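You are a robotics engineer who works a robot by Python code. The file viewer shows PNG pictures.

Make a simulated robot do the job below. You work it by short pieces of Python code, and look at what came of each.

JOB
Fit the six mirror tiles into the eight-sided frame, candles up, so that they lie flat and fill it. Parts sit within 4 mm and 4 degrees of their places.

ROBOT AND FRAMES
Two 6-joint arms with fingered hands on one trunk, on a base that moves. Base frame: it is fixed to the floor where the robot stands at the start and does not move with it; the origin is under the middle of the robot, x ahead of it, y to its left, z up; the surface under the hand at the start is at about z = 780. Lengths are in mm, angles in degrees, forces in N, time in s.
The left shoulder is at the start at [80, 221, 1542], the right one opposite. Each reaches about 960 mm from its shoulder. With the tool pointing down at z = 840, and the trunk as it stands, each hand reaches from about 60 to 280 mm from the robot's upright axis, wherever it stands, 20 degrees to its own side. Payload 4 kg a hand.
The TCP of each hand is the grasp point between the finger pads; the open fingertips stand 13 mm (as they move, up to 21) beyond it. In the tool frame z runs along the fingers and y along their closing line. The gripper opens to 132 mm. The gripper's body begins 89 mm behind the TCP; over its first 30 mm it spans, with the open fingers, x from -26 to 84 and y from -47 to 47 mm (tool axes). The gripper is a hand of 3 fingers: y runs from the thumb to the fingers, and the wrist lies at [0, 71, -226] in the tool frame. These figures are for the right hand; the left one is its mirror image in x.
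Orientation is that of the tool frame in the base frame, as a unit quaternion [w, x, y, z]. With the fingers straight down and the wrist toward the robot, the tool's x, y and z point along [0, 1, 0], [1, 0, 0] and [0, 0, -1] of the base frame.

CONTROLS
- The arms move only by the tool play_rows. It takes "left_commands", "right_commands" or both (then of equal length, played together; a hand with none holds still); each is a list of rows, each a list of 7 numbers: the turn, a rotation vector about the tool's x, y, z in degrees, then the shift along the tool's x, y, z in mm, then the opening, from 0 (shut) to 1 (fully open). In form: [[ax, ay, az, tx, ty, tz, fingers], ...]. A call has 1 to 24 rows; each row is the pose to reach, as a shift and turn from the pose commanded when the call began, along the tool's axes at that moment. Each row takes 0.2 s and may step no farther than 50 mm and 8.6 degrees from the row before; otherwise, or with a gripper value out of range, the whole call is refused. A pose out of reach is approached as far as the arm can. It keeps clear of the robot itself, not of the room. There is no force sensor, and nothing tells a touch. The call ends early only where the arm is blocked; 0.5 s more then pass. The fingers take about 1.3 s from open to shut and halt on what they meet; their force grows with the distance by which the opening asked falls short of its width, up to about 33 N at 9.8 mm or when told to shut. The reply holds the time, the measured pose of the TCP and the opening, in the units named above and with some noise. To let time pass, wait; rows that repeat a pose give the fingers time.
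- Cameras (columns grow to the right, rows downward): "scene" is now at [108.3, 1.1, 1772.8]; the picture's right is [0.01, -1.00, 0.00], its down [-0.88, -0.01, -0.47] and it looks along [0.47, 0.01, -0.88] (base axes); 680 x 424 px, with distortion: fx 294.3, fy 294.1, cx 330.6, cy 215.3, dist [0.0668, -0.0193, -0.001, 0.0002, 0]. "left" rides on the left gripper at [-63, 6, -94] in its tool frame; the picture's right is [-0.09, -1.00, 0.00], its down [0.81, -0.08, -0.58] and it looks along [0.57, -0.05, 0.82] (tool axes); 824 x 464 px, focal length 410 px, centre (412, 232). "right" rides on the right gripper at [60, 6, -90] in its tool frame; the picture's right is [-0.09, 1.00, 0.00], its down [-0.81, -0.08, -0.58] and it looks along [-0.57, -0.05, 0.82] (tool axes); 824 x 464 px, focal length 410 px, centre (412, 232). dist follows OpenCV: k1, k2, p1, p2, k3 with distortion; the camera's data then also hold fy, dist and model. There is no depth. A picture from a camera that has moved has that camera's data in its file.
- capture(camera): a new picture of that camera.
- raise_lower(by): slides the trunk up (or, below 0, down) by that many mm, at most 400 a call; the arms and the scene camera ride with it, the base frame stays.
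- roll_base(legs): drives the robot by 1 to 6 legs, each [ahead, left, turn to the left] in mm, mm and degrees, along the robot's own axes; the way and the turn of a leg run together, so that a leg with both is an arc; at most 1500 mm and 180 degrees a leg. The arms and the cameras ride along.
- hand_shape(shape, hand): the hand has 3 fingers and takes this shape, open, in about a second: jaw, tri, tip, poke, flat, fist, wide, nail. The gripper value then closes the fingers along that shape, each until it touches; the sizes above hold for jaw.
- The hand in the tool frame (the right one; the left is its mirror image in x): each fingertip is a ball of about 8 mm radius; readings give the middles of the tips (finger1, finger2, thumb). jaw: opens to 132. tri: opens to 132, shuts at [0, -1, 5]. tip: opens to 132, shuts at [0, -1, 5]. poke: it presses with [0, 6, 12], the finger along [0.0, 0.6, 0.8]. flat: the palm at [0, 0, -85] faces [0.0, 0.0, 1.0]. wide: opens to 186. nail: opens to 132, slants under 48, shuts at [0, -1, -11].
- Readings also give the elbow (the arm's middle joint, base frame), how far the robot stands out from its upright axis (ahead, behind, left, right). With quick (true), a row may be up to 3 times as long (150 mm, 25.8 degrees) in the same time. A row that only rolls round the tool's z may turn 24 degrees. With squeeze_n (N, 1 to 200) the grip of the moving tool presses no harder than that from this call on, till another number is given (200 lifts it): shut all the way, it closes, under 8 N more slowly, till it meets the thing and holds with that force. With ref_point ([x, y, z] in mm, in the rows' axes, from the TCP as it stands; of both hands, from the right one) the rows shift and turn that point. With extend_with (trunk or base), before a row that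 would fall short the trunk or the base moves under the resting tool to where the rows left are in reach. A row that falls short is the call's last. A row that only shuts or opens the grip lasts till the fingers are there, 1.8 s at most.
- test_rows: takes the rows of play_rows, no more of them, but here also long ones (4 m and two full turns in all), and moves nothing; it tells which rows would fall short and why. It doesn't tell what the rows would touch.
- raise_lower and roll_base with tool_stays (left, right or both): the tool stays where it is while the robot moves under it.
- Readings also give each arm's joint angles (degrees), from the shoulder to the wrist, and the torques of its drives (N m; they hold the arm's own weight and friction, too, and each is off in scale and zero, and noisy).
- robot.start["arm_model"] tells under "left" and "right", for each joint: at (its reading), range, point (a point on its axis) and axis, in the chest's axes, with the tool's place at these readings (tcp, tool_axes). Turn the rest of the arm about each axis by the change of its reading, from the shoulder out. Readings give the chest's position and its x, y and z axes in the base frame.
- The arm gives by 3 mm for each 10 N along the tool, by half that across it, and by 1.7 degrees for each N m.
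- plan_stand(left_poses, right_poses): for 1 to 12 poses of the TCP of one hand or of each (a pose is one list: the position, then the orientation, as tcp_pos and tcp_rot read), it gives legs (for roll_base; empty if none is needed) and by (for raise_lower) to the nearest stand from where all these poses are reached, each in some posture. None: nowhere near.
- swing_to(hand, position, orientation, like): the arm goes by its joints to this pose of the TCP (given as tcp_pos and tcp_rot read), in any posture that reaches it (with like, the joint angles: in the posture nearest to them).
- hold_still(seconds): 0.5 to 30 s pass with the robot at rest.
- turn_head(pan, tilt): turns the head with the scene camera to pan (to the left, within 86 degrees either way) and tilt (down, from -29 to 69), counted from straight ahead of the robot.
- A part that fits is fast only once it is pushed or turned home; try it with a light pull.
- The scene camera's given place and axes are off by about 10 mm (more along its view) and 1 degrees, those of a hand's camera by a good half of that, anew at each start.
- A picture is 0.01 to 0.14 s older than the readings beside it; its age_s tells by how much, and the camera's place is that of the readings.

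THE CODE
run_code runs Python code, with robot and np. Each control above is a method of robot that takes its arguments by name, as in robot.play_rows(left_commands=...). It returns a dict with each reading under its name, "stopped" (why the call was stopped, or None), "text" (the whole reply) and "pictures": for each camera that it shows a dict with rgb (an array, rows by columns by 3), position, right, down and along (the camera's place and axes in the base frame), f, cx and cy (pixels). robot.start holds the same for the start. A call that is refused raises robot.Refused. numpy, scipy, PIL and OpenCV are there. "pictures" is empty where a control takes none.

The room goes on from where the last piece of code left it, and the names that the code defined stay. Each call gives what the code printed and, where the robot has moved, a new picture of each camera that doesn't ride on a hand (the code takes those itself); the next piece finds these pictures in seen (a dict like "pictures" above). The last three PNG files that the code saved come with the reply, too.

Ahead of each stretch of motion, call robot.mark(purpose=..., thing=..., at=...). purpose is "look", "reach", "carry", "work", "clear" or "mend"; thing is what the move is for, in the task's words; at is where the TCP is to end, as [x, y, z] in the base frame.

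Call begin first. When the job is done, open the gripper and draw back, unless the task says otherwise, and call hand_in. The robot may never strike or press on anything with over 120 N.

Request:
begin()

```text
The code runs in /workdir/runs/start0.
clock: 0.0
left_tcp_pos: [727.6, 220.4, 1011.1]
left_tcp_rot: [0.175, 0.686, 0.684, 0.174]
left_gripper_width: 131.7
left_shape: jaw
left_fingertips: [[-12.0, 74.0, 4.6], [11.7, 74.0, 4.8], [0.6, -75.2, 4.7]]
left_joint angles: [0.0, 36.6, 0.0, 56.8, 0.0, -104.6, -0.1]
left_joint torques: [2.7, 19.54, 1.92, 4.13, -0.1, -0.07, 0.21]
left_elbow: [335.4, 220.1, 1265.2]
right_tcp_pos: [654.3, -194.2, 991.9]
right_tcp_rot: [-0.001, 0.707, 0.707, -0.001]
right_gripper_width: 131.9
right_shape: jaw
right_fingertips: [[12.0, 74.5, 5.2], [-12.8, 74.1, 5.6], [-0.1, -75.2, 3.8]]
right_joint angles: [-2.4, 51.8, 0.0, 24.3, 1.7, -115.9, 2.6]
right_joint torques: [-3.15, 22.34, -0.99, 5.32, -0.37, -1.02, 0.17]
right_elbow: [397.7, -209.0, 1338.8]
trunk travel left (down, up): [-795.0, 45.0]
robot x, y, heading: [0.4, -3.9, -0.2]
stands out: [807.0, 290.0, 293.0, 295.0]
chest position: [6.3, 0.0, 1542.9]
chest axes: [[1.0, 0.0, -0.0038], [0.0, 1.0, -0.0001], [0.0038, 0.0001, 1.0]]
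head pan, tilt: [0.8, 62.0]
at 0 s; pictures: scene
```

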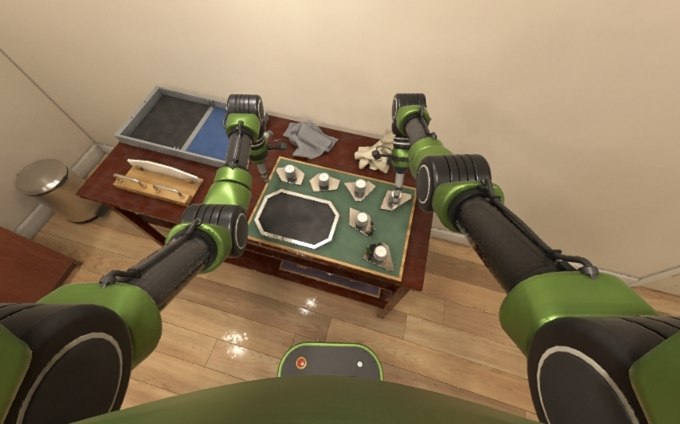

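```python
from PIL import Image
import cv2, json
print(robot.start.keys())
print(robot.start['arm_model'])
P={}
for c in ['scene','left','right']:
    r=robot.capture(camera=c)
    p=r['pictures'][c]; P[c]=p
    print(c,{k:v for k,v in p.items() if k!='rgb'})
    Image.fromarray(p['rgb']).save(c+'.png')
im=Image.fromarray(P['scene']['rgb']).crop((230,130,450,300)).resize((1320,1020),Image.LANCZOS); im.save('scene.png')
```

```text
dict_keys(['stopped', 'text', 'clock', 'left_tcp_pos', 'left_tcp_rot', 'left_gripper_width', 'left_shape', 'left_fingertips', 'left_joint angles', 'left_joint torques', 'left_elbow', 'right_tcp_pos', 'right_tcp_rot', 'right_gripper_width', 'right_shape', 'right_fingertips', 'right_joint angles', 'right_joint torques', 'right_elbow', 'trunk travel left (down, up)', 'robot x, y, heading', 'stands out', 'chest position', 'chest axes', 'head pan, tilt', 'pictures', 'arm_model'])
{'left': {'at': [-0.01, 36.6, 0.0, 56.8, -0.02, -104.59, -0.07], 'range': [[-107.0, 107.0], [-66.0, 124.0], [0.0, 0.0], [2.0, 147.0], [-164.0, 164.0], [-115.0, 115.0], [-172.0, 172.0]], 'point': [[73.7, 220.7, 104.1], [74.1, 220.7, 0.4], [141.5, 220.7, -89.6], [329.2, 220.7, -277.0], [440.8, 220.7, -308.0], [672.9, 220.6, -293.3], [659.6, 220.7, -362.0]], 'axis': [[-0.0038, -0.0001, 1.0], [-0.0001, -1.0, -0.0001], [0.0, 0.0, 0.0], [-0.0001, -1.0, -0.0001], [-0.998, 0.0002, -0.0631], [-0.0001, -1.0, -0.0005], [0.1904, -0.0005, 0.9817]], 'slides': [False, False, False, False, False, False, False], 'tcp': [720.5, 220.6, -524.9], 'tool_axes': [[0.0013, 1.0, 0.0003], [0.8744, -0.0013, 0.4852], [0.4852, -0.0004, -0.8744]]}, 'right': {'at': [-2.39, 51.79, 0.0, 24.32, 1.7, -115.95, 2.58], 'range': [[-107.0, 107.0], [-66.0, 124.0], [0.0, 0.0], [2.0, 147.0], [-164.0, 164.0], [-115.0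, 115.0], [-172.0, 172.0]], 'point': [[73.7, -221.0, 104.0], [74.1, -220.9, 0.4], [162.7, -217.3, -68.8], [392.7, -207.6, -200.5], [490.0, -203.6, -263.2], [715.8, -194.1, -318.2], [671.1, -194.1, -372.1]], 'axis': [[0.0038, 0.0001, -1.0], [0.0418, -0.9991, 0.0001], [0.0, 0.0, 0.0], [0.0418, -0.9991, 0.0001], [0.9708, 0.0406, -0.2363], [0.0347, -0.999, -0.0288], [-0.6381, 0.0, -0.7699]], 'slides': [False, False, False, False, False, False, False], 'tcp': [646.4, -194.1, -544.2], 'tool_axes': [[-0.0001, 1.0, 0.0], [1.0, 0.0001, 0.0061], [0.0061, 0.0, -1.0]]}}
scene {'position': array([1.0830e+02, 1.1000e+00, 1.7728e+03]), 'right': array([ 0.0139, -0.9999,  0.    ]), 'down': array([-0.8845, -0.0123, -0.4663]), 'along': array([ 0.4663,  0.0065, -0.8846]), 'f': 294.3, 'cx': 330.6, 'cy': 215.3, 'fy': 294.1, 'dist': array([ 0.0668, -0.0193, -0.001 ,  0.0002,  0.    ]), 'model': 'radial', 'age_s': 0.049}
left {'position': array([ 688.3,  157.9, 1096.7]), 'right': array([-0.8749, -0.0905, -0.4759]), 'down': array([-0.3397,  0.815 ,  0.4695]), 'along': array([ 0.3453,  0.5725, -0.7437]), 'f': 410.3, 'cx': 412.0, 'cy': 232.0, 'age_s': 0.028}
right {'position': array([ 660.4, -134.6, 1081.3]), 'right': array([ 0.9958, -0.0918, -0.0018]), 'down': array([-0.0742, -0.8154,  0.5742]), 'along': array([-0.0542, -0.5716, -0.8188]), 'f': 410.3, 'cx': 412.0, 'cy': 232.0, 'age_s': 0.048}
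at 0 s; pictures: left.png, right.png, scene.png
```

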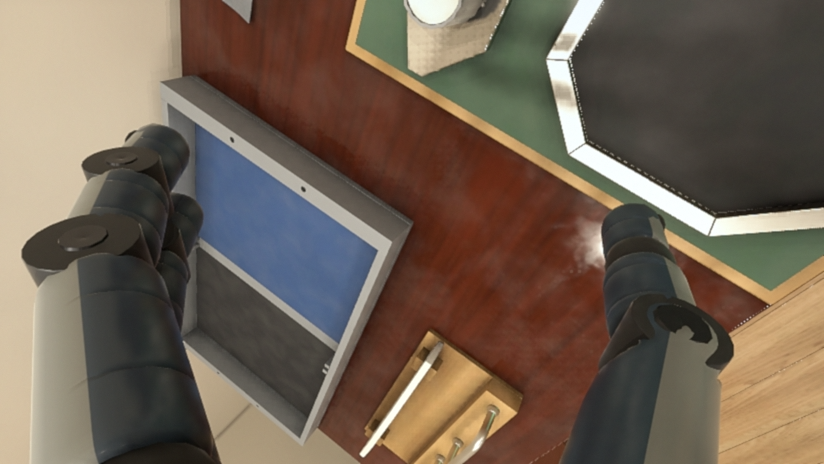

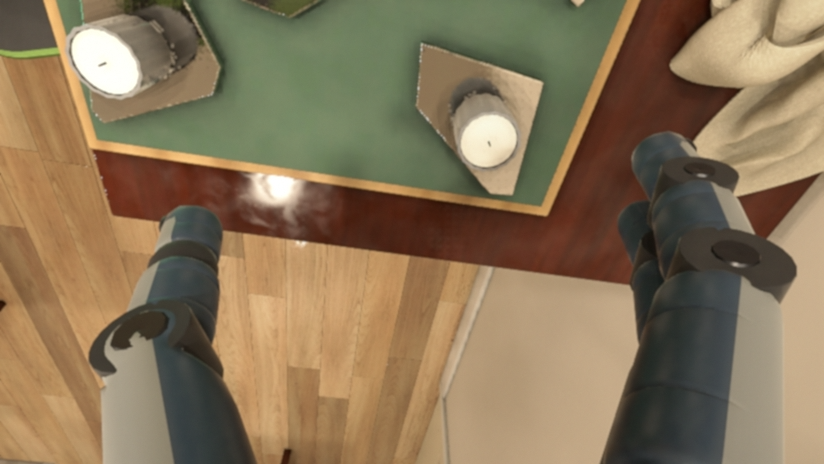

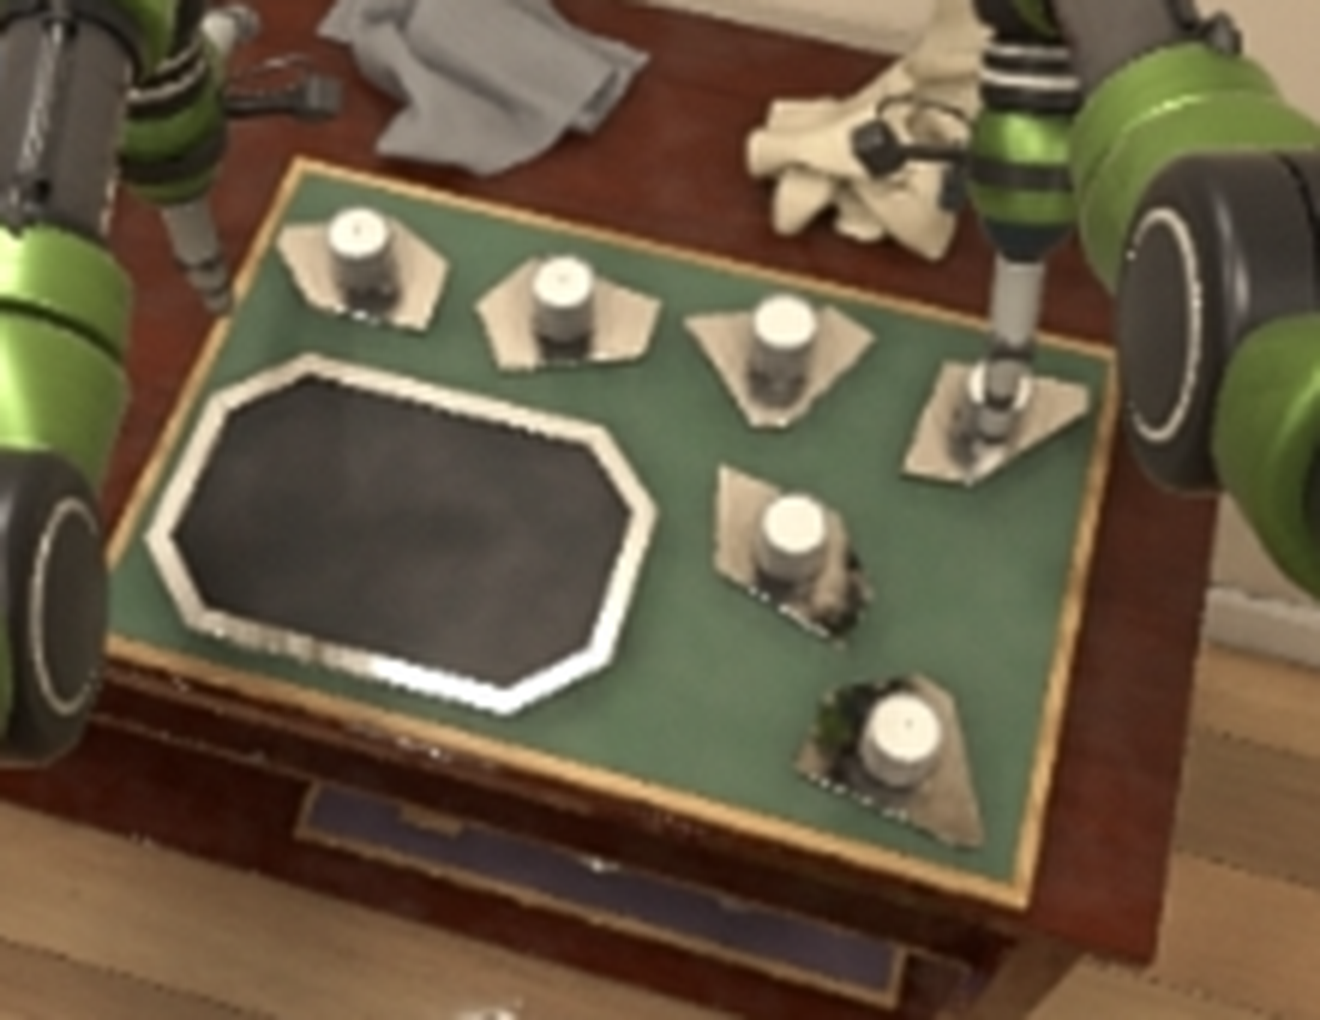

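```python
from scipy.spatial.transform import Rotation as Rot
def proj(p,X):
    X=np.asarray(X,float); d=X-p['position']
    x=d@p['right']/(d@p['along']); y=d@p['down']/(d@p['along'])
    if 'dist' in p and p['dist'] is not None:
        k1,k2,p1,p2,k3=p['dist']; r2=x*x+y*y; s=1+k1*r2+k2*r2*r2+k3*r2**3
        x,y=x*s+2*p1*x*y+p2*(r2+2*x*x), y*s+p1*(r2+2*y*y)+2*p2*x*y
    return np.stack([p['cx']+p['f']*x,p['cy']+p.get('fy',p['f'])*y],-1)
def ray(p,uv):
    uv=np.asarray(uv,float).reshape(-1,2)
    K=np.array([[p['f'],0,p['cx']],[0,p.get('fy',p['f']),p['cy']],[0,0,1]])
    n=cv2.undistortPoints(uv.reshape(-1,1,2),K,np.array(p.get('dist',np.zeros(5)),float)).reshape(-1,2)
    return n[:,:1]*p['right']+n[:,1:]*p['down']+p['along']
def back(p,uv,z):
    d=ray(p,uv); t=(z-p['position'][2])/d[:,2]
    return p['position']+d*t[:,None]
def top(p,z,x0,x1,y0,y1,s=2.0,img=None):
    # up = +x, left=+y
    H=int((x1-x0)*s);W=int((y1-y0)*s)
    xs=x1-np.arange(H)/s; ys=y1-np.arange(W)/s
    X=np.stack([np.repeat(xs[:,None],W,1),np.repeat(ys[None],H,0),np.full((H,W),z)],-1)
    uv=proj(p,X).astype(np.float32)
    return cv2.remap(p['rgb'] if img is None else img,uv[...,0],uv[...,1],cv2.INTER_CUBIC)
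def grid(im,x0,x1,y0,y1,s,step=50):
    im=im.copy()
    for x in range(int(np.ceil(x0/step))*step,int(x1),step):
        r=int((x1-x)*s); cv2.line(im,(0,r),(12,r),(255,255,0),1); cv2.putText(im,str(x),(14,r+4),0,0.45,(255,255,0),1)
        for y in range(int(np.ceil(y0/step))*step,int(y1),step):
            cv2.drawMarker(im,(int((y1-y)*s),r),(0,255,255),cv2.MARKER_CROSS,5,1)
    for y in range(int(np.ceil(y0/step))*step,int(y1),step):
        c=int((y1-y)*s); cv2.putText(im,str(y),(c-14,14),0,0.45,(255,255,0),1)
    return im
ims=[robot.capture(camera='scene')['pictures']['scene'] for i in range(8)]
S0=dict(ims[0]); S0['rgb']=np.mean([i['rgb'] for i in ims],0).round().astype(np.uint8)
B=(350,900,-320,330)
for n,p in [('scene',S0),('left',P['left']),('right',P['right'])]:
    Image.fromarray(grid(top(p,785,*B),*B,2.0)).save(n+'.png')
```

```text
at 0 s; pictures: scene.png, left.png, right.png
```

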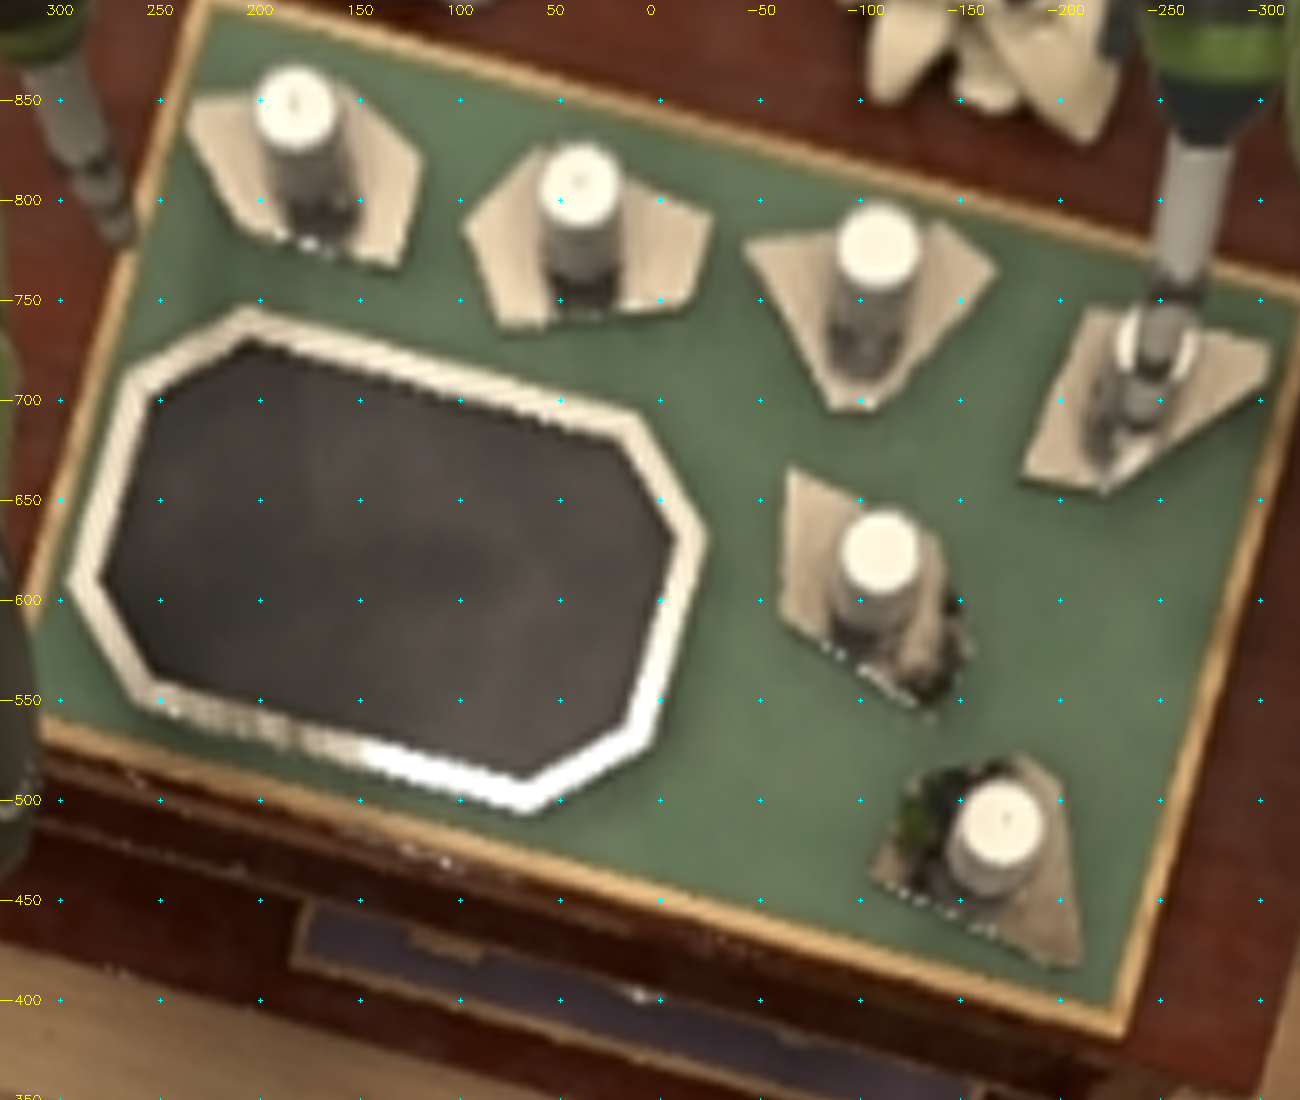

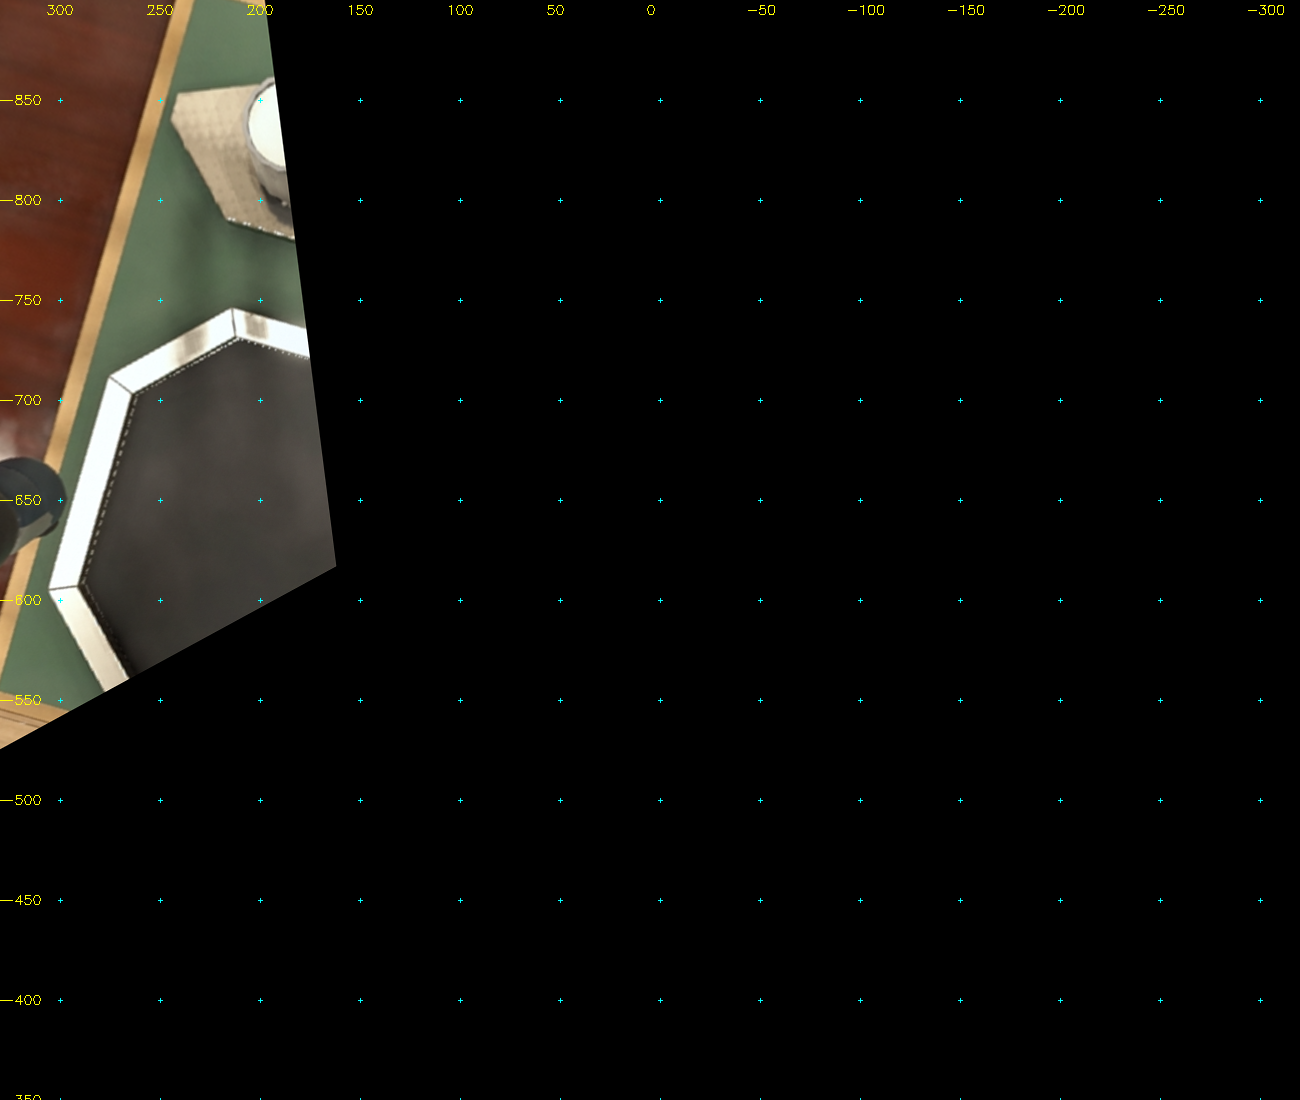

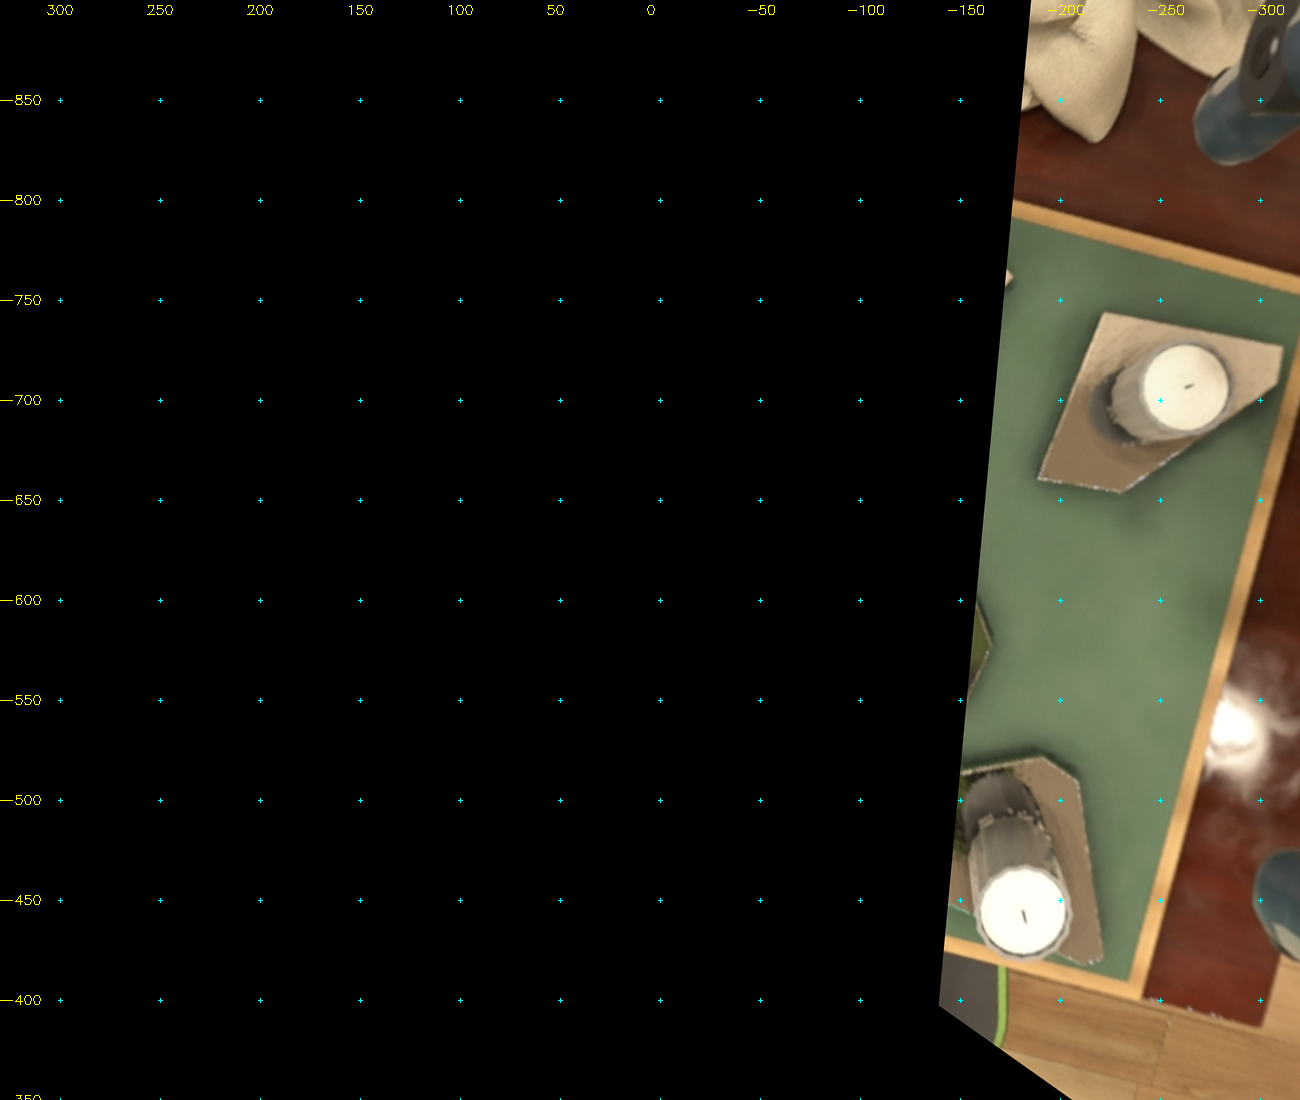

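```python
def px2(pts): 
    a=np.array(pts,float); return np.stack([900-a[:,1]/2,330-a[:,0]/2],1)
T0={'A':px2([(188,125),(195,100),(345,85),(422,157),(398,268),(243,228)]),
'B':px2([(465,228),(540,147),(712,215),(690,303),(503,328)]),
'C':px2([(745,243),(940,222),(997,270),(875,408),(832,408)]),
'D':px2([(1087,310),(1270,345),(1266,380),(1105,492),(1020,475)]),
'E':px2([(790,465),(935,535),(972,648),(935,722),(780,612)]),
'F':px2([(870,878),(920,775),(1025,755),(1060,785),(1082,955),(1065,968)])}
F0=px2([(250,340),(622,442),(676,540),(628,727),(525,783),(152,680),(100,580),(148,396)])
def area(p): return 0.5*np.sum(p[:,0]*np.roll(p[:,1],-1)-p[:,1]*np.roll(p[:,0],-1))
def desc(p):
    e=np.roll(p,-1,0)-p; L=np.linalg.norm(e,axis=1); a=np.degrees(np.arctan2(e[:,1],e[:,0]))
    ang=180-np.abs((a-np.roll(a,1)+180)%360-180)
    return ' '.join('<%.0f> %.1f'%(x,l) for x,l in zip(ang,L))+'  area %.0f'%area(p)
for k,v in T0.items(): print(k,desc(v))
print(desc(F0)); print(sum(area(v) for v in T0.values()))
try:
    import shapely; print('shapely',shapely.__version__)
except Exception as e: print(e)
try:
    import matplotlib; print('mpl')
except Exception as e: print(e)
import os; print(os.cpu_count())
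```

```text
A <136> 13.0 <111> 75.4 <131> 52.7 <121> 56.8 <88> 80.0 <133> 58.4  area -7317
B <116> 55.2 <111> 92.5 <98> 45.4 <112> 94.3 <103> 53.5  area -7516
C <68> 98.1 <134> 37.3 <89> 92.1 <131> 21.5 <118> 93.3  area -6965
D <101> 93.2 <94> 17.6 <131> 98.1 <134> 43.3 <79> 89.0  area -6628
E <68> 80.5 <134> 59.5 <135> 41.4 <81> 95.0 <121> 73.7  area -7240
F <89> 57.2 <127> 53.4 <129> 23.0 <138> 85.7 <120> 10.7 <118> 107.4  area -7148
<136> 192.9 <134> 55.9 <137> 96.5 <133> 58.6 <136> 193.5 <133> 56.4 <138> 95.1 <133> 58.2  area -45214
-42814.625
No module named 'shapely'
No module named 'matplotlib'
2
at 0 s; pictures: none, as the robot has not moved
```

```python
import itertools
def ccw(p): return p if area(p)>0 else p[::-1].copy()
def R2(a): c,s=np.cos(a),np.sin(a); return np.array([[c,-s],[s,c]])
def octa(L,W,c):
    a,b=L/2,W/2
    return np.array([[a,-b+c],[a,b-c],[a-c,b],[-a+c,b],[-a,b-c],[-a,-b+c],[-a+c,-b],[a-c,-b]])
def inter(p,q):
    a,_=cv2.intersectConvexConvex(p.astype(np.float32),q.astype(np.float32)); return a
def cands(tile,Fr):
    out=[];t=ccw(tile);A=area(t)
    for i in range(len(t)):
        e=t[(i+1)%len(t)]-t[i]; l=np.linalg.norm(e)
        if l<30: continue
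        for j in range(8):
            f=Fr[(j+1)%8]-Fr[j]; lf=np.linalg.norm(f)
            a=np.arctan2(f[1],f[0])-np.arctan2(e[1],e[0])
            q=(t-t[i])@R2(a).T
            for s in np.arange(-3,lf-l+4,3.):
                qq=q+Fr[j]+f/lf*s+np.array([-f[1],f[0]])/lf*1.0
                o=A-inter(qq,Fr)
                if o<120: out.append((qq,a,o))
    return out
Fr=octa(274,177,40.5)
C={k:cands(v,Fr) for k,v in T0.items()}
print({k:len(v) for k,v in C.items()})
keys=list(C)
def mask(q):
    m=np.zeros((90,140),np.uint8); cv2.fillConvexPoly(m,np.round((q/2+[70,45])*16).astype(np.int32),1,shift=4); return cv2.erode(m,np.ones((2,2),np.uint8)).ravel()
M={k:np.array([mask(c[0]) for c in C[k]],np.float32) for k in keys}
O={(a,b):M[a]@M[b].T*4 for a in keys for b in keys if a!=b}
beam=[((),0.)]
for n,k in enumerate(keys):
    nb=[]
    for idx,c in beam:
        cost=np.array([x[2] for x in C[k]])+c
        for m,i in enumerate(idx): cost=cost+O[(keys[m],k)][i]
        for i in np.where(cost<900)[0]: nb.append((idx+(i,),cost[i]))
    nb.sort(key=lambda x:x[1]); beam=nb[:60000]; print(k,len(nb))
shown=[];ims=[]
for idx,c in beam:
    cen=np.array([C[k][i][0].mean(0) for k,i in zip(keys,idx)])
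    if any(np.abs(cen-s).max()<15 or np.abs(cen+s).max()<15 for s in shown): continue
    shown.append(cen); print(c,[(k,round(np.degrees(C[k][i][1]))%360) for k,i in zip(keys,idx)])
    im=np.zeros((400,600,3),np.uint8)
    f=lambda q:np.round(q*[2,-2]+[300,200]).astype(np.int32)
    cv2.polylines(im,[f(Fr)],True,(255,255,255))
    for k,i in zip(keys,idx):
        q=C[k][i][0]; cv2.polylines(im,[f(q)],True,(255,200,0)); cv2.putText(im,k,tuple(map(int,f(q.mean(0)))),0,0.8,(0,255,0),2)
    ims.append(im)
    if len(shown)==1: sol0={k:C[k][i] for k,i in zip(keys,idx)}
    if len(shown)==4: break
Image.fromarray(np.vstack(ims)).save('sol.png')
```

```text
{'A': 610, 'B': 624, 'C': 402, 'D': 376, 'E': 572, 'F': 440}
A 610
B 235810
C 6896732
D 3184159
E 23434
F 0
Traceback (most recent call last):
  File "code4", line 53, in <module>
    Image.fromarray(np.vstack(ims)).save('sol.png')
                    ~~~~~~~~~^^^^^
ValueError: need at least one array to concatenate
at 0 s; pictures: none, as the robot has not moved
```

```python
from scipy.optimize import least_squares
# frame local coords: X along long axis, clockwise corners
def rigid(p,q):
    pm,qm=p.mean(0),q.mean(0); H=(p-pm).T@(q-qm); a=np.arctan2(H[0,1]-H[1,0],H[0,0]+H[1,1]); return a,qm-R2(a)@pm
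fc=F0.mean(0); fa=np.radians(-105.3)
Fl=(F0-fc)@R2(-fa).T; print(fc,Fl.round(1))
def along(i,j,s): d=Fl[j]-Fl[i]; return Fl[i]+d/np.linalg.norm(d)*s
# solution 1: A has the corners 5,6 (near left), E 7,0 ...
anch={'A':([4,5,0,1],[along(5,4,80),Fl[5],Fl[6],along(6,7,13)]),
'E':([0,1,2,3],[along(7,6,80),Fl[7],Fl[0],along(0,1,41)]),
'B':([2,3],[along(0,1,45),along(0,1,90.5)]),
'C':([0,1,2],[along(1,0,98),Fl[1],along(1,2,37)]),
'D':([1,2,3,4],[along(2,1,17),Fl[2],Fl[3],along(3,4,43)]),
'F':([4,5,0],[along(4,3,11),Fl[4],along(4,5,107)])}
im=np.zeros((600,900,3),np.uint8); f=lambda q:np.round(q*[3,-3]+[450,300]).astype(np.int32)
cv2.polylines(im,[f(Fl)],True,(255,255,255))
for k,(ii,q) in anch.items():
    a,t=rigid(T0[k][ii],np.array(q)); Q=T0[k]@R2(a).T+t
    cv2.polylines(im,[f(Q)],True,(255,200,0)); cv2.putText(im,k,tuple(map(int,f(Q.mean(0)))),0,0.8,(0,255,0),2)
    w=lambda d:(d+180)%360-180
    print(k,'from',T0[k].mean(0).round(),'sol1 turn %.0f'%w(np.degrees(a+fa)),(fc+R2(fa)@Q.mean(0)).round(),'sol2 turn %.0f'%w(np.degrees(a+fa)+180),(fc-R2(fa)@Q.mean(0)).round())
Image.fromarray(im).save('sol.png')

AM=robot.start['arm_model']
JI=[0,1,3,4,5,6]
def fk(h,q):
    m=AM[h]; R=np.eye(3); t=np.zeros(3); pts=[]
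    for n,j in enumerate(JI):
        ax=np.array(m['axis'][j]); ax=ax/np.linalg.norm(ax); p=np.array(m['point'][j])
        pts.append(R@p+t)
        Rj=Rot.from_rotvec(ax*np.radians(q[n]-m['at'][j])).as_matrix()
        t=t+R@(p-Rj@p); R=R@Rj
    return R@np.array(m['tcp'])+t, R@np.array(m['tool_axes']).T, pts
def Rdown(yaw):
    # yaw = heading of tool y in base frame
    c,s=np.cos(np.radians(yaw)),np.sin(np.radians(yaw))
    return np.array([[-s,c,0],[c,s,0],[0,0,-1.]]).T
def ik(h,pos,R,q0,chest=(6,0,1543),hd=0):
    Rb=Rot.from_euler('z',hd,degrees=True).as_matrix()
    p=Rb.T@(np.array(pos)-chest); Rr=Rb.T@R
    rg=np.array([AM[h]['range'][j] for j in JI])
    def res(q):
        a,b,_=fk(h,q); return np.r_[a-p,300*Rot.from_matrix(b@Rr.T).as_rotvec()]
    s=least_squares(res,np.clip(q0,rg[:,0]+.1,rg[:,1]-.1),bounds=(rg[:,0],rg[:,1]),max_nfev=40)
    return s.x,np.linalg.norm(s.fun)
q0={h:np.array([AM[h]['at'][j] for j in JI]) for h in AM}
print(Rdown(0))
for ch in [1343,1243,1143]:
    print('chest',ch)
    for pos in [(620,50,830)]:
        for sg in [1,-1]:
            q=q0['right']
            for yaw in range(0,sg*300,sg*30):
                q,e=ik('right',pos,Rdown(yaw),q,(6,0,ch)); print(yaw,q.round(),round(e))
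```

```text
[619.5    136.1875] [[ -95.5   88.4]
 [  97.3   88.3]
 [ 136.3   48.2]
 [ 137.8  -48.3]
 [  95.5  -88.9]
 [ -97.9  -88.5]
 [-136.2  -47.1]
 [-137.3   48. ]]
A from [820. 181.] sol1 turn -1 [593. 226.] sol2 turn 179 [646.  47.]
E from [ 602. -111.] sol1 turn 101 [682. 221.] sol2 turn -79 [557.  51.]
B from [778.  39.] sol1 turn 89 [653. 148.] sol2 turn -91 [586. 124.]
C from [ 745. -109.] sol1 turn -21 [649.  64.] sol2 turn 159 [590. 208.]
D from [ 700. -245.] sol1 turn 40 [585.  29.] sol2 turn -140 [654. 244.]
F from [ 474. -172.] sol1 turn 9 [560. 106.] sol2 turn -171 [679. 167.]
[[-0.  1.  0.]
 [ 1.  0.  0.]
 [ 0.  0. -1.]]
chest 1343
0 [ -24.   61.   12.   16. -109.   24.] 5
30 [ -27.   61.   12.   -2. -112.   -3.] 10
60 [ -30.   61.   12.  -20. -108.  -30.] 2
90 [-32.  65.   2. -33. -92. -51.] 14
120 [-34.  64.   2. -41. -78. -73.] 39
150 [-33.  63.   2. -43. -61. -97.] 67
180 [ -31.   63.    2.  -31.  -43. -131.] 89
210 [ -29.   63.    2.   -8.  -35. -172.] 101
240 [ -36.   59.    2.  -23.  -27. -172.] 176
270 [ -20.   63.    2. -137.   65.  -89.] 61
0 [ -24.   61.   12.   16. -109.   24.] 5
-30 [-21.  65.   2.  30. -95.  46.] 9
-60 [-20.  64.   2.  40. -82.  68.] 33
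-90 [-20.  63.   2.  43. -65.  91.] 61
-120 [-22.  63.   2.  35. -47. 122.] 85
-150 [-26.  63.   2.   6. -35. 172.] 96
-180 [-19.  60.   2.  19. -30. 172.] 156
-210 [-15.  52.   2.  42.  -9. 172.] 247
-240 [-34.  64.   2. 139.  78. 107.] 40
-270 [-32.  65.   2. 147.  92. 129.] 14
chest 1243
0 [ -24.   73.    2.   17. -114.   25.] 19
30 [ -27.   73.    2.   -2. -115.   -3.] 19
60 [ -30.   73.    2.  -20. -113.  -32.] 22
90 [ -32.   73.    2.  -33. -102.  -57.] 41
120 [-34.  72.   2. -40. -88. -80.] 68
150 [ -33.   72.    2.  -39.  -71. -105.] 96
180 [ -30.   72.    2.  -25.  -55. -139.] 118
210 [ -29.   72.    2.   -8.  -48. -172.] 131
240 [ -37.   69.    2.  -19.  -43. -172.] 209
270 [ -42.   61.    2.  -39.  -24. -172.] 310
0 [ -24.   73.    2.   17. -114.   25.] 19
-30 [ -21.   73.    2.   31. -105.   51.] 36
-60 [-20.  72.   2.  39. -91.  75.] 61
-90 [-20.  72.   2.  40. -75.  99.] 90
-120 [-22.  72.   2.  30. -58. 130.] 114
-150 [-26.  72.   2.   6. -49. 172.] 126
-180 [-18.  70.   2.  16. -44. 172.] 187
-210 [-12.  64.   2.  33. -31. 172.] 289
-240 [-34.  72.   2. 140.  88. 100.] 68
-270 [-32.  73.   2. 147. 102. 123.] 41
chest 1143
0 [ -25.   79.    2.   18. -115.   30.] 63
30 [ -27.   79.    2.   -2. -115.   -4.] 78
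60 [ -29.   80.    2.  -22. -115.  -36.] 56
90 [ -32.   81.    2.  -35. -111.  -62.] 58
120 [-33.  81.   2. -40. -96. -87.] 85
150 [ -33.   81.    2.  -37.  -80. -112.] 113
180 [ -30.   81.    2.  -22.  -66. -144.] 135
210 [ -30.   81.    2.   -7.  -60. -172.] 149
240 [ -37.   79.    2.  -15.  -56. -172.] 230
270 [ -44.   74.    2.  -28.  -46. -172.] 343
0 [ -25.   79.    2.   18. -115.   30.] 63
-30 [ -21.   81.    2.   33. -114.   57.] 52
-60 [-20.  81.   2.  40. -99.  81.] 78
-90 [-20.  81.   2.  39. -83. 106.] 107
-120 [-22.  81.   2.  27. -68. 136.] 131
-150 [-25.  81.   2.   6. -61. 172.] 143
-180 [-18.  80.   2.  13. -57. 172.] 207
-210 [-11.  76.   2.  24. -49. 172.] 318
-240 [-33.  81.   2. 140.  96.  93.] 85
-270 [-32.  81.   2. 145. 111. 118.] 58
at 0 s; pictures: sol.png
```

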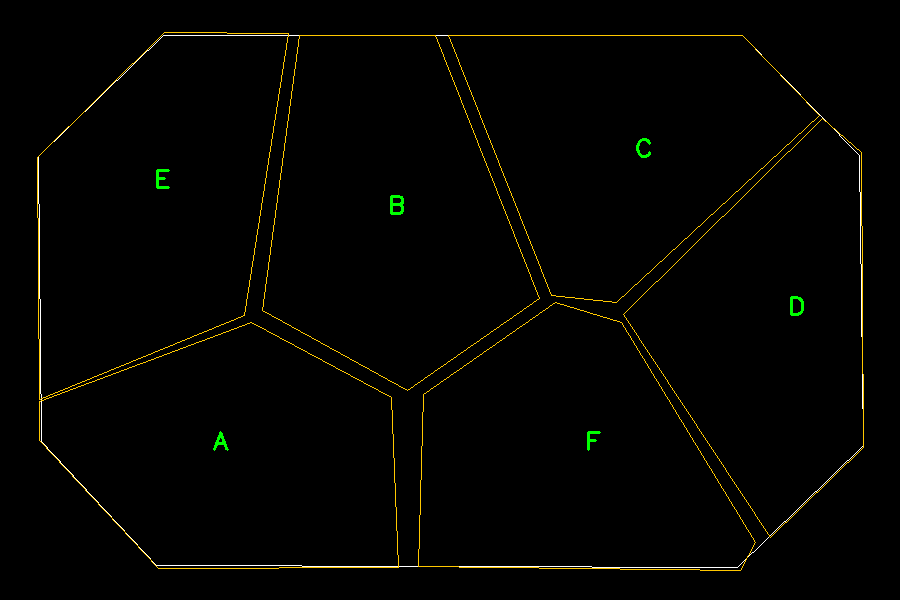

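```python
Image.fromarray(S0['rgb']).crop((60,170,460,400)).resize((1400,805),Image.LANCZOS).save('scene.png')
for z in [150,250,350,450]: print(z,back(S0,[(330,343),(279,372),(382,372),(295,346),(365,346)],z)[:,:2].round().tolist())
print('table front',back(S0,[(422,291),(77,194),(250,243)],778).round())
print('leg foot',back(S0,[(381,317),(165,250)],0).round())
for z in [150,250,350]: print('shelf',z,back(S0,[(380,297),(279,269),(380,307),(240,265)],z)[:,:2].round().tolist())
def quat(R): x,y,z,w=Rot.from_matrix(R).as_quat(); return [w,x,y,z]
pose=lambda p,yaw: list(map(float,p))+list(map(float,quat(Rdown(yaw))))
r=robot.plan_stand(right_poses=[pose((470,-170,820),0),pose((560,106,820),9),pose((695,-245,820),0),pose((585,29,820),40),pose((745,-109,820),0),pose((602,-111,820),-50),pose((682,221,820),50)],left_poses=[pose((820,181,820),0),pose((593,226,820),0),pose((778,39,820),-45),pose((653,148,820),45)])
print(r['text'])
```

```text
150 [[237.0, 6.0], [109.0, 249.0], [116.0, -245.0], [222.0, 181.0], [227.0, -169.0]]
250 [[229.0, 6.0], [109.0, 234.0], [115.0, -230.0], [215.0, 170.0], [219.0, -159.0]]
350 [[221.0, 5.0], [109.0, 218.0], [115.0, -215.0], [208.0, 159.0], [212.0, -148.0]]
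450 [[213.0, 5.0], [109.0, 203.0], [114.0, -200.0], [201.0, 148.0], [205.0, -138.0]]
table front [[ 351. -300.  778.]
 [ 710.  980.  778.]
 [ 515.  299.  778.]]
leg foot [[ 389. -283.    0.]
 [ 780. 1054.    0.]]
shelf 150 [[468.0, -261.0], [615.0, 301.0], [415.0, -257.0], [637.0, 524.0]]
shelf 250 [[445.0, -245.0], [584.0, 282.0], [397.0, -241.0], [604.0, 491.0]]
shelf 350 [[423.0, -229.0], [553.0, 264.0], [378.0, -226.0], [572.0, 459.0]]
legs: None
by: None
at 0 s; pictures: scene, scene.png
```

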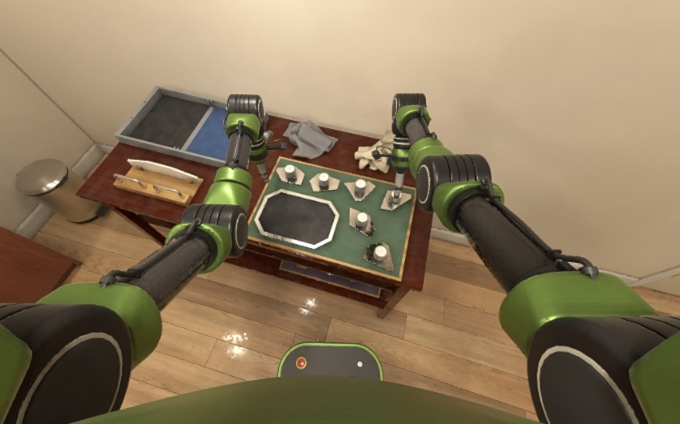

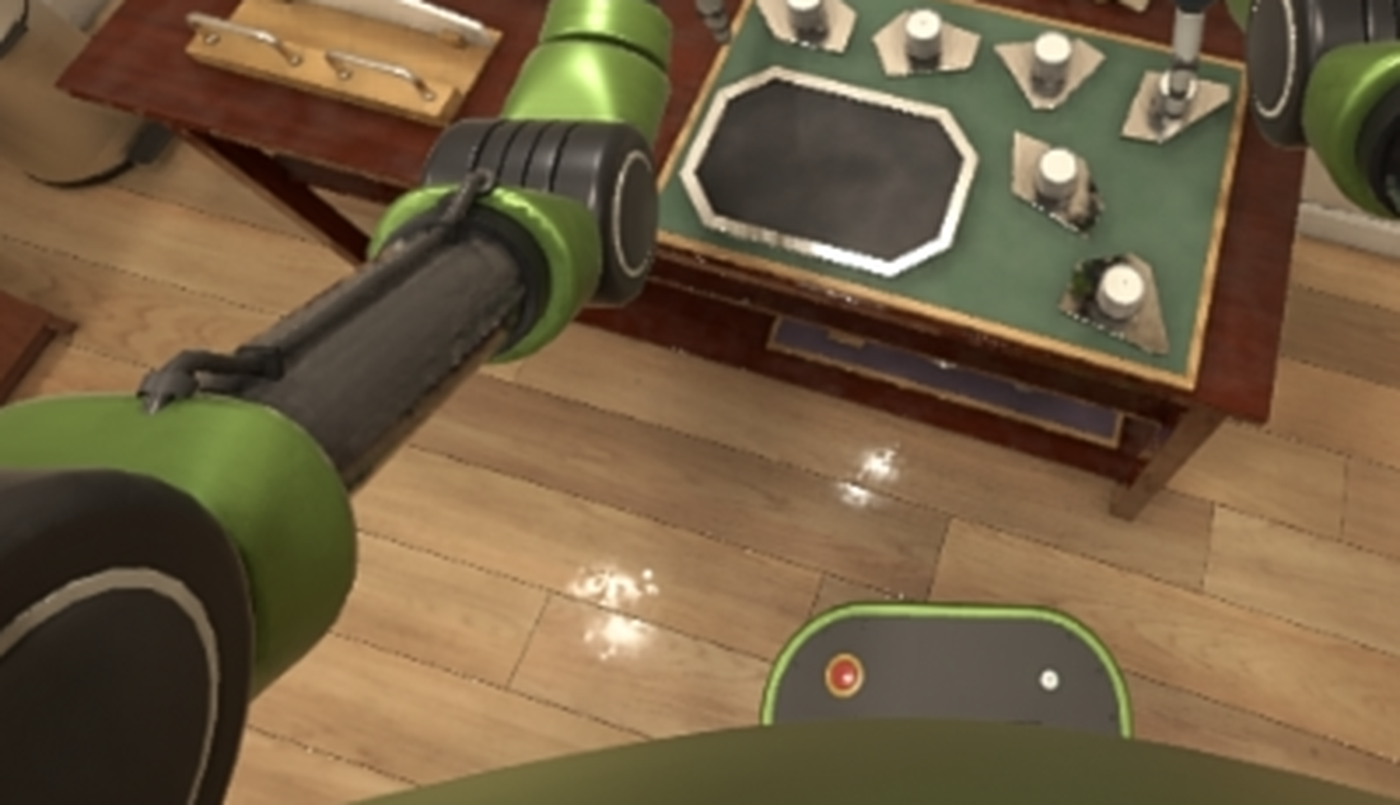

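```python
def wrap(d): return (np.asarray(d)+180)%360-180
def Rz(a): return Rot.from_euler('z',a,degrees=True).as_matrix()
GE={}
for h in AM:
    m=AM[h]; at=np.array([m['at'][j] for j in JI])
    q=at.copy(); q[0]=0; q[3]=0; q[4]=0; q[5]=0
    tcp,R,pts=fk(h,q)
    sh,el,wr=pts[1],pts[2],pts[4]
    GE[h]=dict(sh=sh,l1=np.linalg.norm(el-sh),l2=np.linalg.norm(wr-el),w=R.T@(wr-tcp),
      a1=np.degrees(np.arctan2(el[2]-sh[2],el[0]-sh[0])),a2=np.degrees(np.arctan2(wr[2]-el[2],wr[0]-el[0])),q=q,R=R)
    print(h,{k:np.round(v,2).tolist() for k,v in GE[h].items()})
def aik(h,pos,R,chest,hd):
    g=GE[h]; Rb=Rz(hd); p=Rb.T@(np.array(pos,float)-chest); Rr=Rb.T@R
    w=p+Rr@g['w']-g['sh']; az=np.degrees(np.arctan2(w[1],w[0])); d=np.linalg.norm(w); el=np.degrees(np.arctan2(w[2],np.hypot(w[0],w[1])))
    l1,l2=g['l1'],g['l2']
    if d>=l1+l2: return None,d
    b1=np.degrees(np.arccos((l1*l1+d*d-l2*l2)/(2*l1*d))); b2=np.degrees(np.arccos((l2*l2+d*d-l1*l1)/(2*l2*d)))
    a1=el-b1; a2=el+b2
    q2=g['q'][1]+a1-g['a1']; q4=g['q'][2]+(a2-a1)-(g['a2']-g['a1'])
    Ra=Rz(az)@Rot.from_euler('y',-a2,degrees=True).as_matrix()
    R0=Rot.from_euler('y',-g['a2'],degrees=True).as_matrix()
    Mw=Ra.T@Rr@g['R'].T@R0
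    e=Rot.from_matrix(Mw).as_euler('XYX',degrees=True)
    return np.array([az*(1 if h=='left' else -1),q2,q4,e[0],e[1],e[2]]),d
for h in AM:
    t,R,_=fk(h,q0[h]); print(q0[h],aik(h,t,R,np.zeros(3),0))
t,R,_=fk('right',[10,40,50,30,-80,40]); print(aik('right',t,R,np.zeros(3),0))
t,R,_=fk('left',[10,40,50,30,-80,40]); print(aik('left',t,R,np.zeros(3),0))
```

```text
left {'sh': [74.1, 220.7, 0.4], 'l1': 376.86, 'l2': 344.09, 'w': [0.01, 70.75, -225.61], 'a1': -47.4, 'a2': -2.72, 'q': [0.0, 36.6, 56.8, 0.0, 0.0, 0.0], 'R': [[-0.0, -0.69, 0.72], [1.0, -0.0, -0.0], [0.0, 0.72, 0.69]]}
right {'sh': [74.1, -220.9, 0.4], 'l1': 376.89, 'l2': 344.14, 'w': [-0.01, 70.78, -225.58], 'a1': -32.21, 'a2': -20.0, 'q': [0.0, 51.79, 24.32, 0.0, 0.0, 0.0], 'R': [[0.0, -0.44, 0.9], [1.0, -0.0, -0.0], [0.0, 0.9, 0.44]]}
[-1.0000e-02  3.6600e+01  5.6800e+01 -2.0000e-02 -1.0459e+02 -7.0000e-02] (array([-9.00440406e-03,  3.66000539e+01,  5.67996882e+01,  3.17011121e-02,
        1.04589742e+02,  5.74129924e-02]), np.float64(666.9498676854174))
[  -2.39   51.79   24.32    1.7  -115.95    2.58] (array([ -2.39147785,  51.78705144,  24.32773018,   1.90978104,
       115.95183843,   2.48679171]), np.float64(716.9352905686975))
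(array([ 9.97585899, 39.99636776, 50.00438369, 34.60953059, 79.63807279,
       35.87155447]), np.float64(682.035343153277))
(array([  9.98464069,  40.00814454,  49.98574711, -34.5976794 ,
        79.63010141, -35.87891046]), np.float64(682.0240069636767))
at 0 s; pictures: none, as the robot has not moved
```

```python
for h in AM:
    ax=np.array(AM[h]['axis'][4]); ax=ax*np.sign(ax[0]); GE[h]['a5']=np.degrees(np.arcsin(ax[2]/np.linalg.norm(ax)))
def Ry(a): c,s=np.cos(np.radians(a)),np.sin(np.radians(a)); return np.array([[c,0,s],[0,1,0],[-s,0,c]])
def Rz(a): c,s=np.cos(np.radians(a)),np.sin(np.radians(a)); return np.array([[c,-s,0],[s,c,0],[0,0,1]])
def aik(h,pos,R,chest,hd):
    g=GE[h]; Rb=Rz(hd); p=Rb.T@(np.array(pos,float)-chest); Rr=Rb.T@R
    w=p+Rr@g['w']-g['sh']; az=np.degrees(np.arctan2(w[1],w[0])); d=np.linalg.norm(w); el=np.degrees(np.arctan2(w[2],np.hypot(w[0],w[1])))
    l1,l2=g['l1'],g['l2']
    if d>=l1+l2: return None,d
    b1=np.degrees(np.arccos((l1*l1+d*d-l2*l2)/(2*l1*d))); b2=np.degrees(np.arccos((l2*l2+d*d-l1*l1)/(2*l2*d)))
    a1=el-b1; a2=el+b2
    q2=g['q'][1]+a1-g['a1']; q4=g['q'][2]+(a2-a1)-(g['a2']-g['a1'])
    Ra=Rz(az)@Ry(-(a2-g['a2']+g['a5'])); R0=Ry(-g['a5'])
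    Mw=Ra.T@Rr@g['R'].T@R0
    b=np.degrees(np.arccos(np.clip(Mw[0,0],-1,1))); a=np.degrees(np.arctan2(Mw[1,0],-Mw[2,0])); c=np.degrees(np.arctan2(Mw[0,1],Mw[0,2]))
    s=1 if h=='right' else -1
    return np.array([-s*az,q2,q4,s*a,-b,s*c]),d
for h in AM:
    t,R,_=fk(h,[10,40,50,30,-80,40]); print(aik(h,t,R,np.zeros(3),0))
def ok(h,pos,yaw,chest,hd,m=3):
    q,d=aik(h,pos,Rdown(yaw),chest,hd)
    return q is not None and d<714 and q[4]>-115+m and abs(q[5])<172-m and abs(q[3])<164-m and q[4]<-12 and q[2]<147-m and -66+m<q[1] and abs(q[0])<107-m
picks={'A':(818,176),'B':(782,38),'C':(750,-106),'D':(700,-242),'E':(602,-110),'F':(472,-167)}
places={'A':(590,215),'B':(660,140),'C':(652,62),'D':(585,27),'E':(680,218),'F':(555,113)}
turn={'A':-1,'B':89,'C':-21,'D':40,'E':101,'F':9}
yaws=np.arange(-180,181,10)
def stand(fw,lat,cz,hd=-15):
    c=Rz(-15)@np.array([fw,lat,0.]); return c+Rz(hd)@np.array([6,0,0])+[0,0,cz]
def show(h,fw,lat,cz,hd=-15):
    ch=stand(fw,lat,cz,hd); print(h,fw,lat,cz,hd)
    for k in picks:
        s=''.join('#' if all(ok(h,(*picks[k],z),y,ch,hd) and ok(h,(*places[k],z),y+turn[k],ch,hd) for z in (812,890)) else '.' for y in yaws); print('  ',k,s[:9],s[9:18],s[18],s[19:28],s[28:])
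for cz in [1400,1330,1260,1190]:
    show('right',140,150,cz); show('left',140,150,cz); show('right',140,330,cz)
```

```text
(array([  9.98464069,  40.00814454,  49.98574711,  30.0267454 ,
       -79.98888974,  40.02415942]), np.float64(682.0240069636767))
(array([  9.97585899,  39.99636776,  50.00438369,  30.04013127,
       -79.99551617,  40.01461373]), np.float64(682.035343153277))
right 140 150 1400 -15
   A ......... ......... . ......... .........
   B #..##.... ......... . ......... .#..#####
   C ..##..### ###...... . ......... ...#####.
   D ########. ......... . ......### ######..#
   E ..##..... ......... . ......... #..#####.
   F ##..####. ......... . ......... ..#####.#
left 140 150 1400 -15
   A #######.. ......... . .......## ######..#
   B ......... ......... . ....#..## #####....
   C ######... ......... . .......## ###..#..#
   D ......... ......... . ......... .#..###..
   E ......... ......... . ..###..## ##..##...
   F ###...... ......... . ....##### ..#..####
right 140 330 1400 -15
   A #...##### ###...... . ......... ..#######
   B .#....... ......... . .......## ..#####..
   C ##..##### ......... . ......... ..####..#
   D #####.... ......... . ....##### ###...###
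   E ##....... ......... . ......### .####..##
   F ..###.... ......... . ......... ###..###.
right 140 150 1330 -15
   A ##....##. ......... . ......... ......###
   B #..#..... ......... . ......... #...#####
   C ..##..### #........ . ......... ....####.
   D ######... ......... . ........# ######..#
   E ..##..... ......... . ......... ...#####.
   F .#..###.. ......... . ......... ...####..
left 140 150 1330 -15
   A ######... ......... . ......... ######..#
   B ......... ......... . .......## #####....
   C ######... ......... . ........# ###..#..#
   D ......... ......... . .....###. .#..####.
   E ......... ......... . ...##..## ##..#....
   F ##....... ......... . ......### .....####
right 140 330 1330 -15
   A #...##### ##....... . ......... ....#####
   B ......... ......... . ........# ..#####..
   C ##..####. ......... . ......... ...###..#
   D ###...... ......... . ......### ###...###
   E #........ ......... . ......... ..###..##
   F ..#...... ......... . ......... ..#..###.
right 140 150 1260 -15
   A ##....### ##....... . ......... .....####
   B #........ ......... . ......... ....#####
   C ..##..### ......... . ......... ......#..
   D #####.... ......... . ......... .####...#
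   E ..#...... ......... . ......... ...####..
   F ......... ......... . ......... .........
left 140 150 1260 -15
   A ......... ......... . ......... .........
   B ......... ......... . .......## ###......
   C #####.... ......... . ......... .##..#..#
   D ......... ......... . ...#####. .#..##...
   E ......... ......... . .......## ##.......
   F ......... ......... . ........# .........
right 140 330 1260 -15
   A #...##### ......... . ......... ......###
   B ......... ......... . ......... ..#####..
   C #...##... ......... . ......... .....#..#
   D #........ ......... . ........# ###....##
   E ......... ......... . ......... ..###....
   F ......... ......... . ......... .........
right 140 150 1190 -15
   A ##....### #........ . ......... .......##
   B #........ ......... . ......... ....#####
   C ..#...#.. ......... . ......... .........
   D ......... ......... . ......... ....#....
   E ......... ......... . ......... ......#..
   F ......... ......... . ......... .........
left 140 150 1190 -15
   A ......... ......... . ......... .........
   B ......... ......... . ......... .........
   C .#....... ......... . ......... .........
   D ......... ......... . ......... .........
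   E ......... ......... . ......... .........
   F ......... ......... . ......... .........
right 140 330 1190 -15
   A ......... ......... . ......... .........
   B ......... ......... . ......... ...#.....
   C #........ ......... . ......... ........#
   D ......... ......... . ......... .........
   E ......... ......... . ......... .........
   F ......... ......... . ......... .........
at 0 s; pictures: none, as the robot has not moved
```

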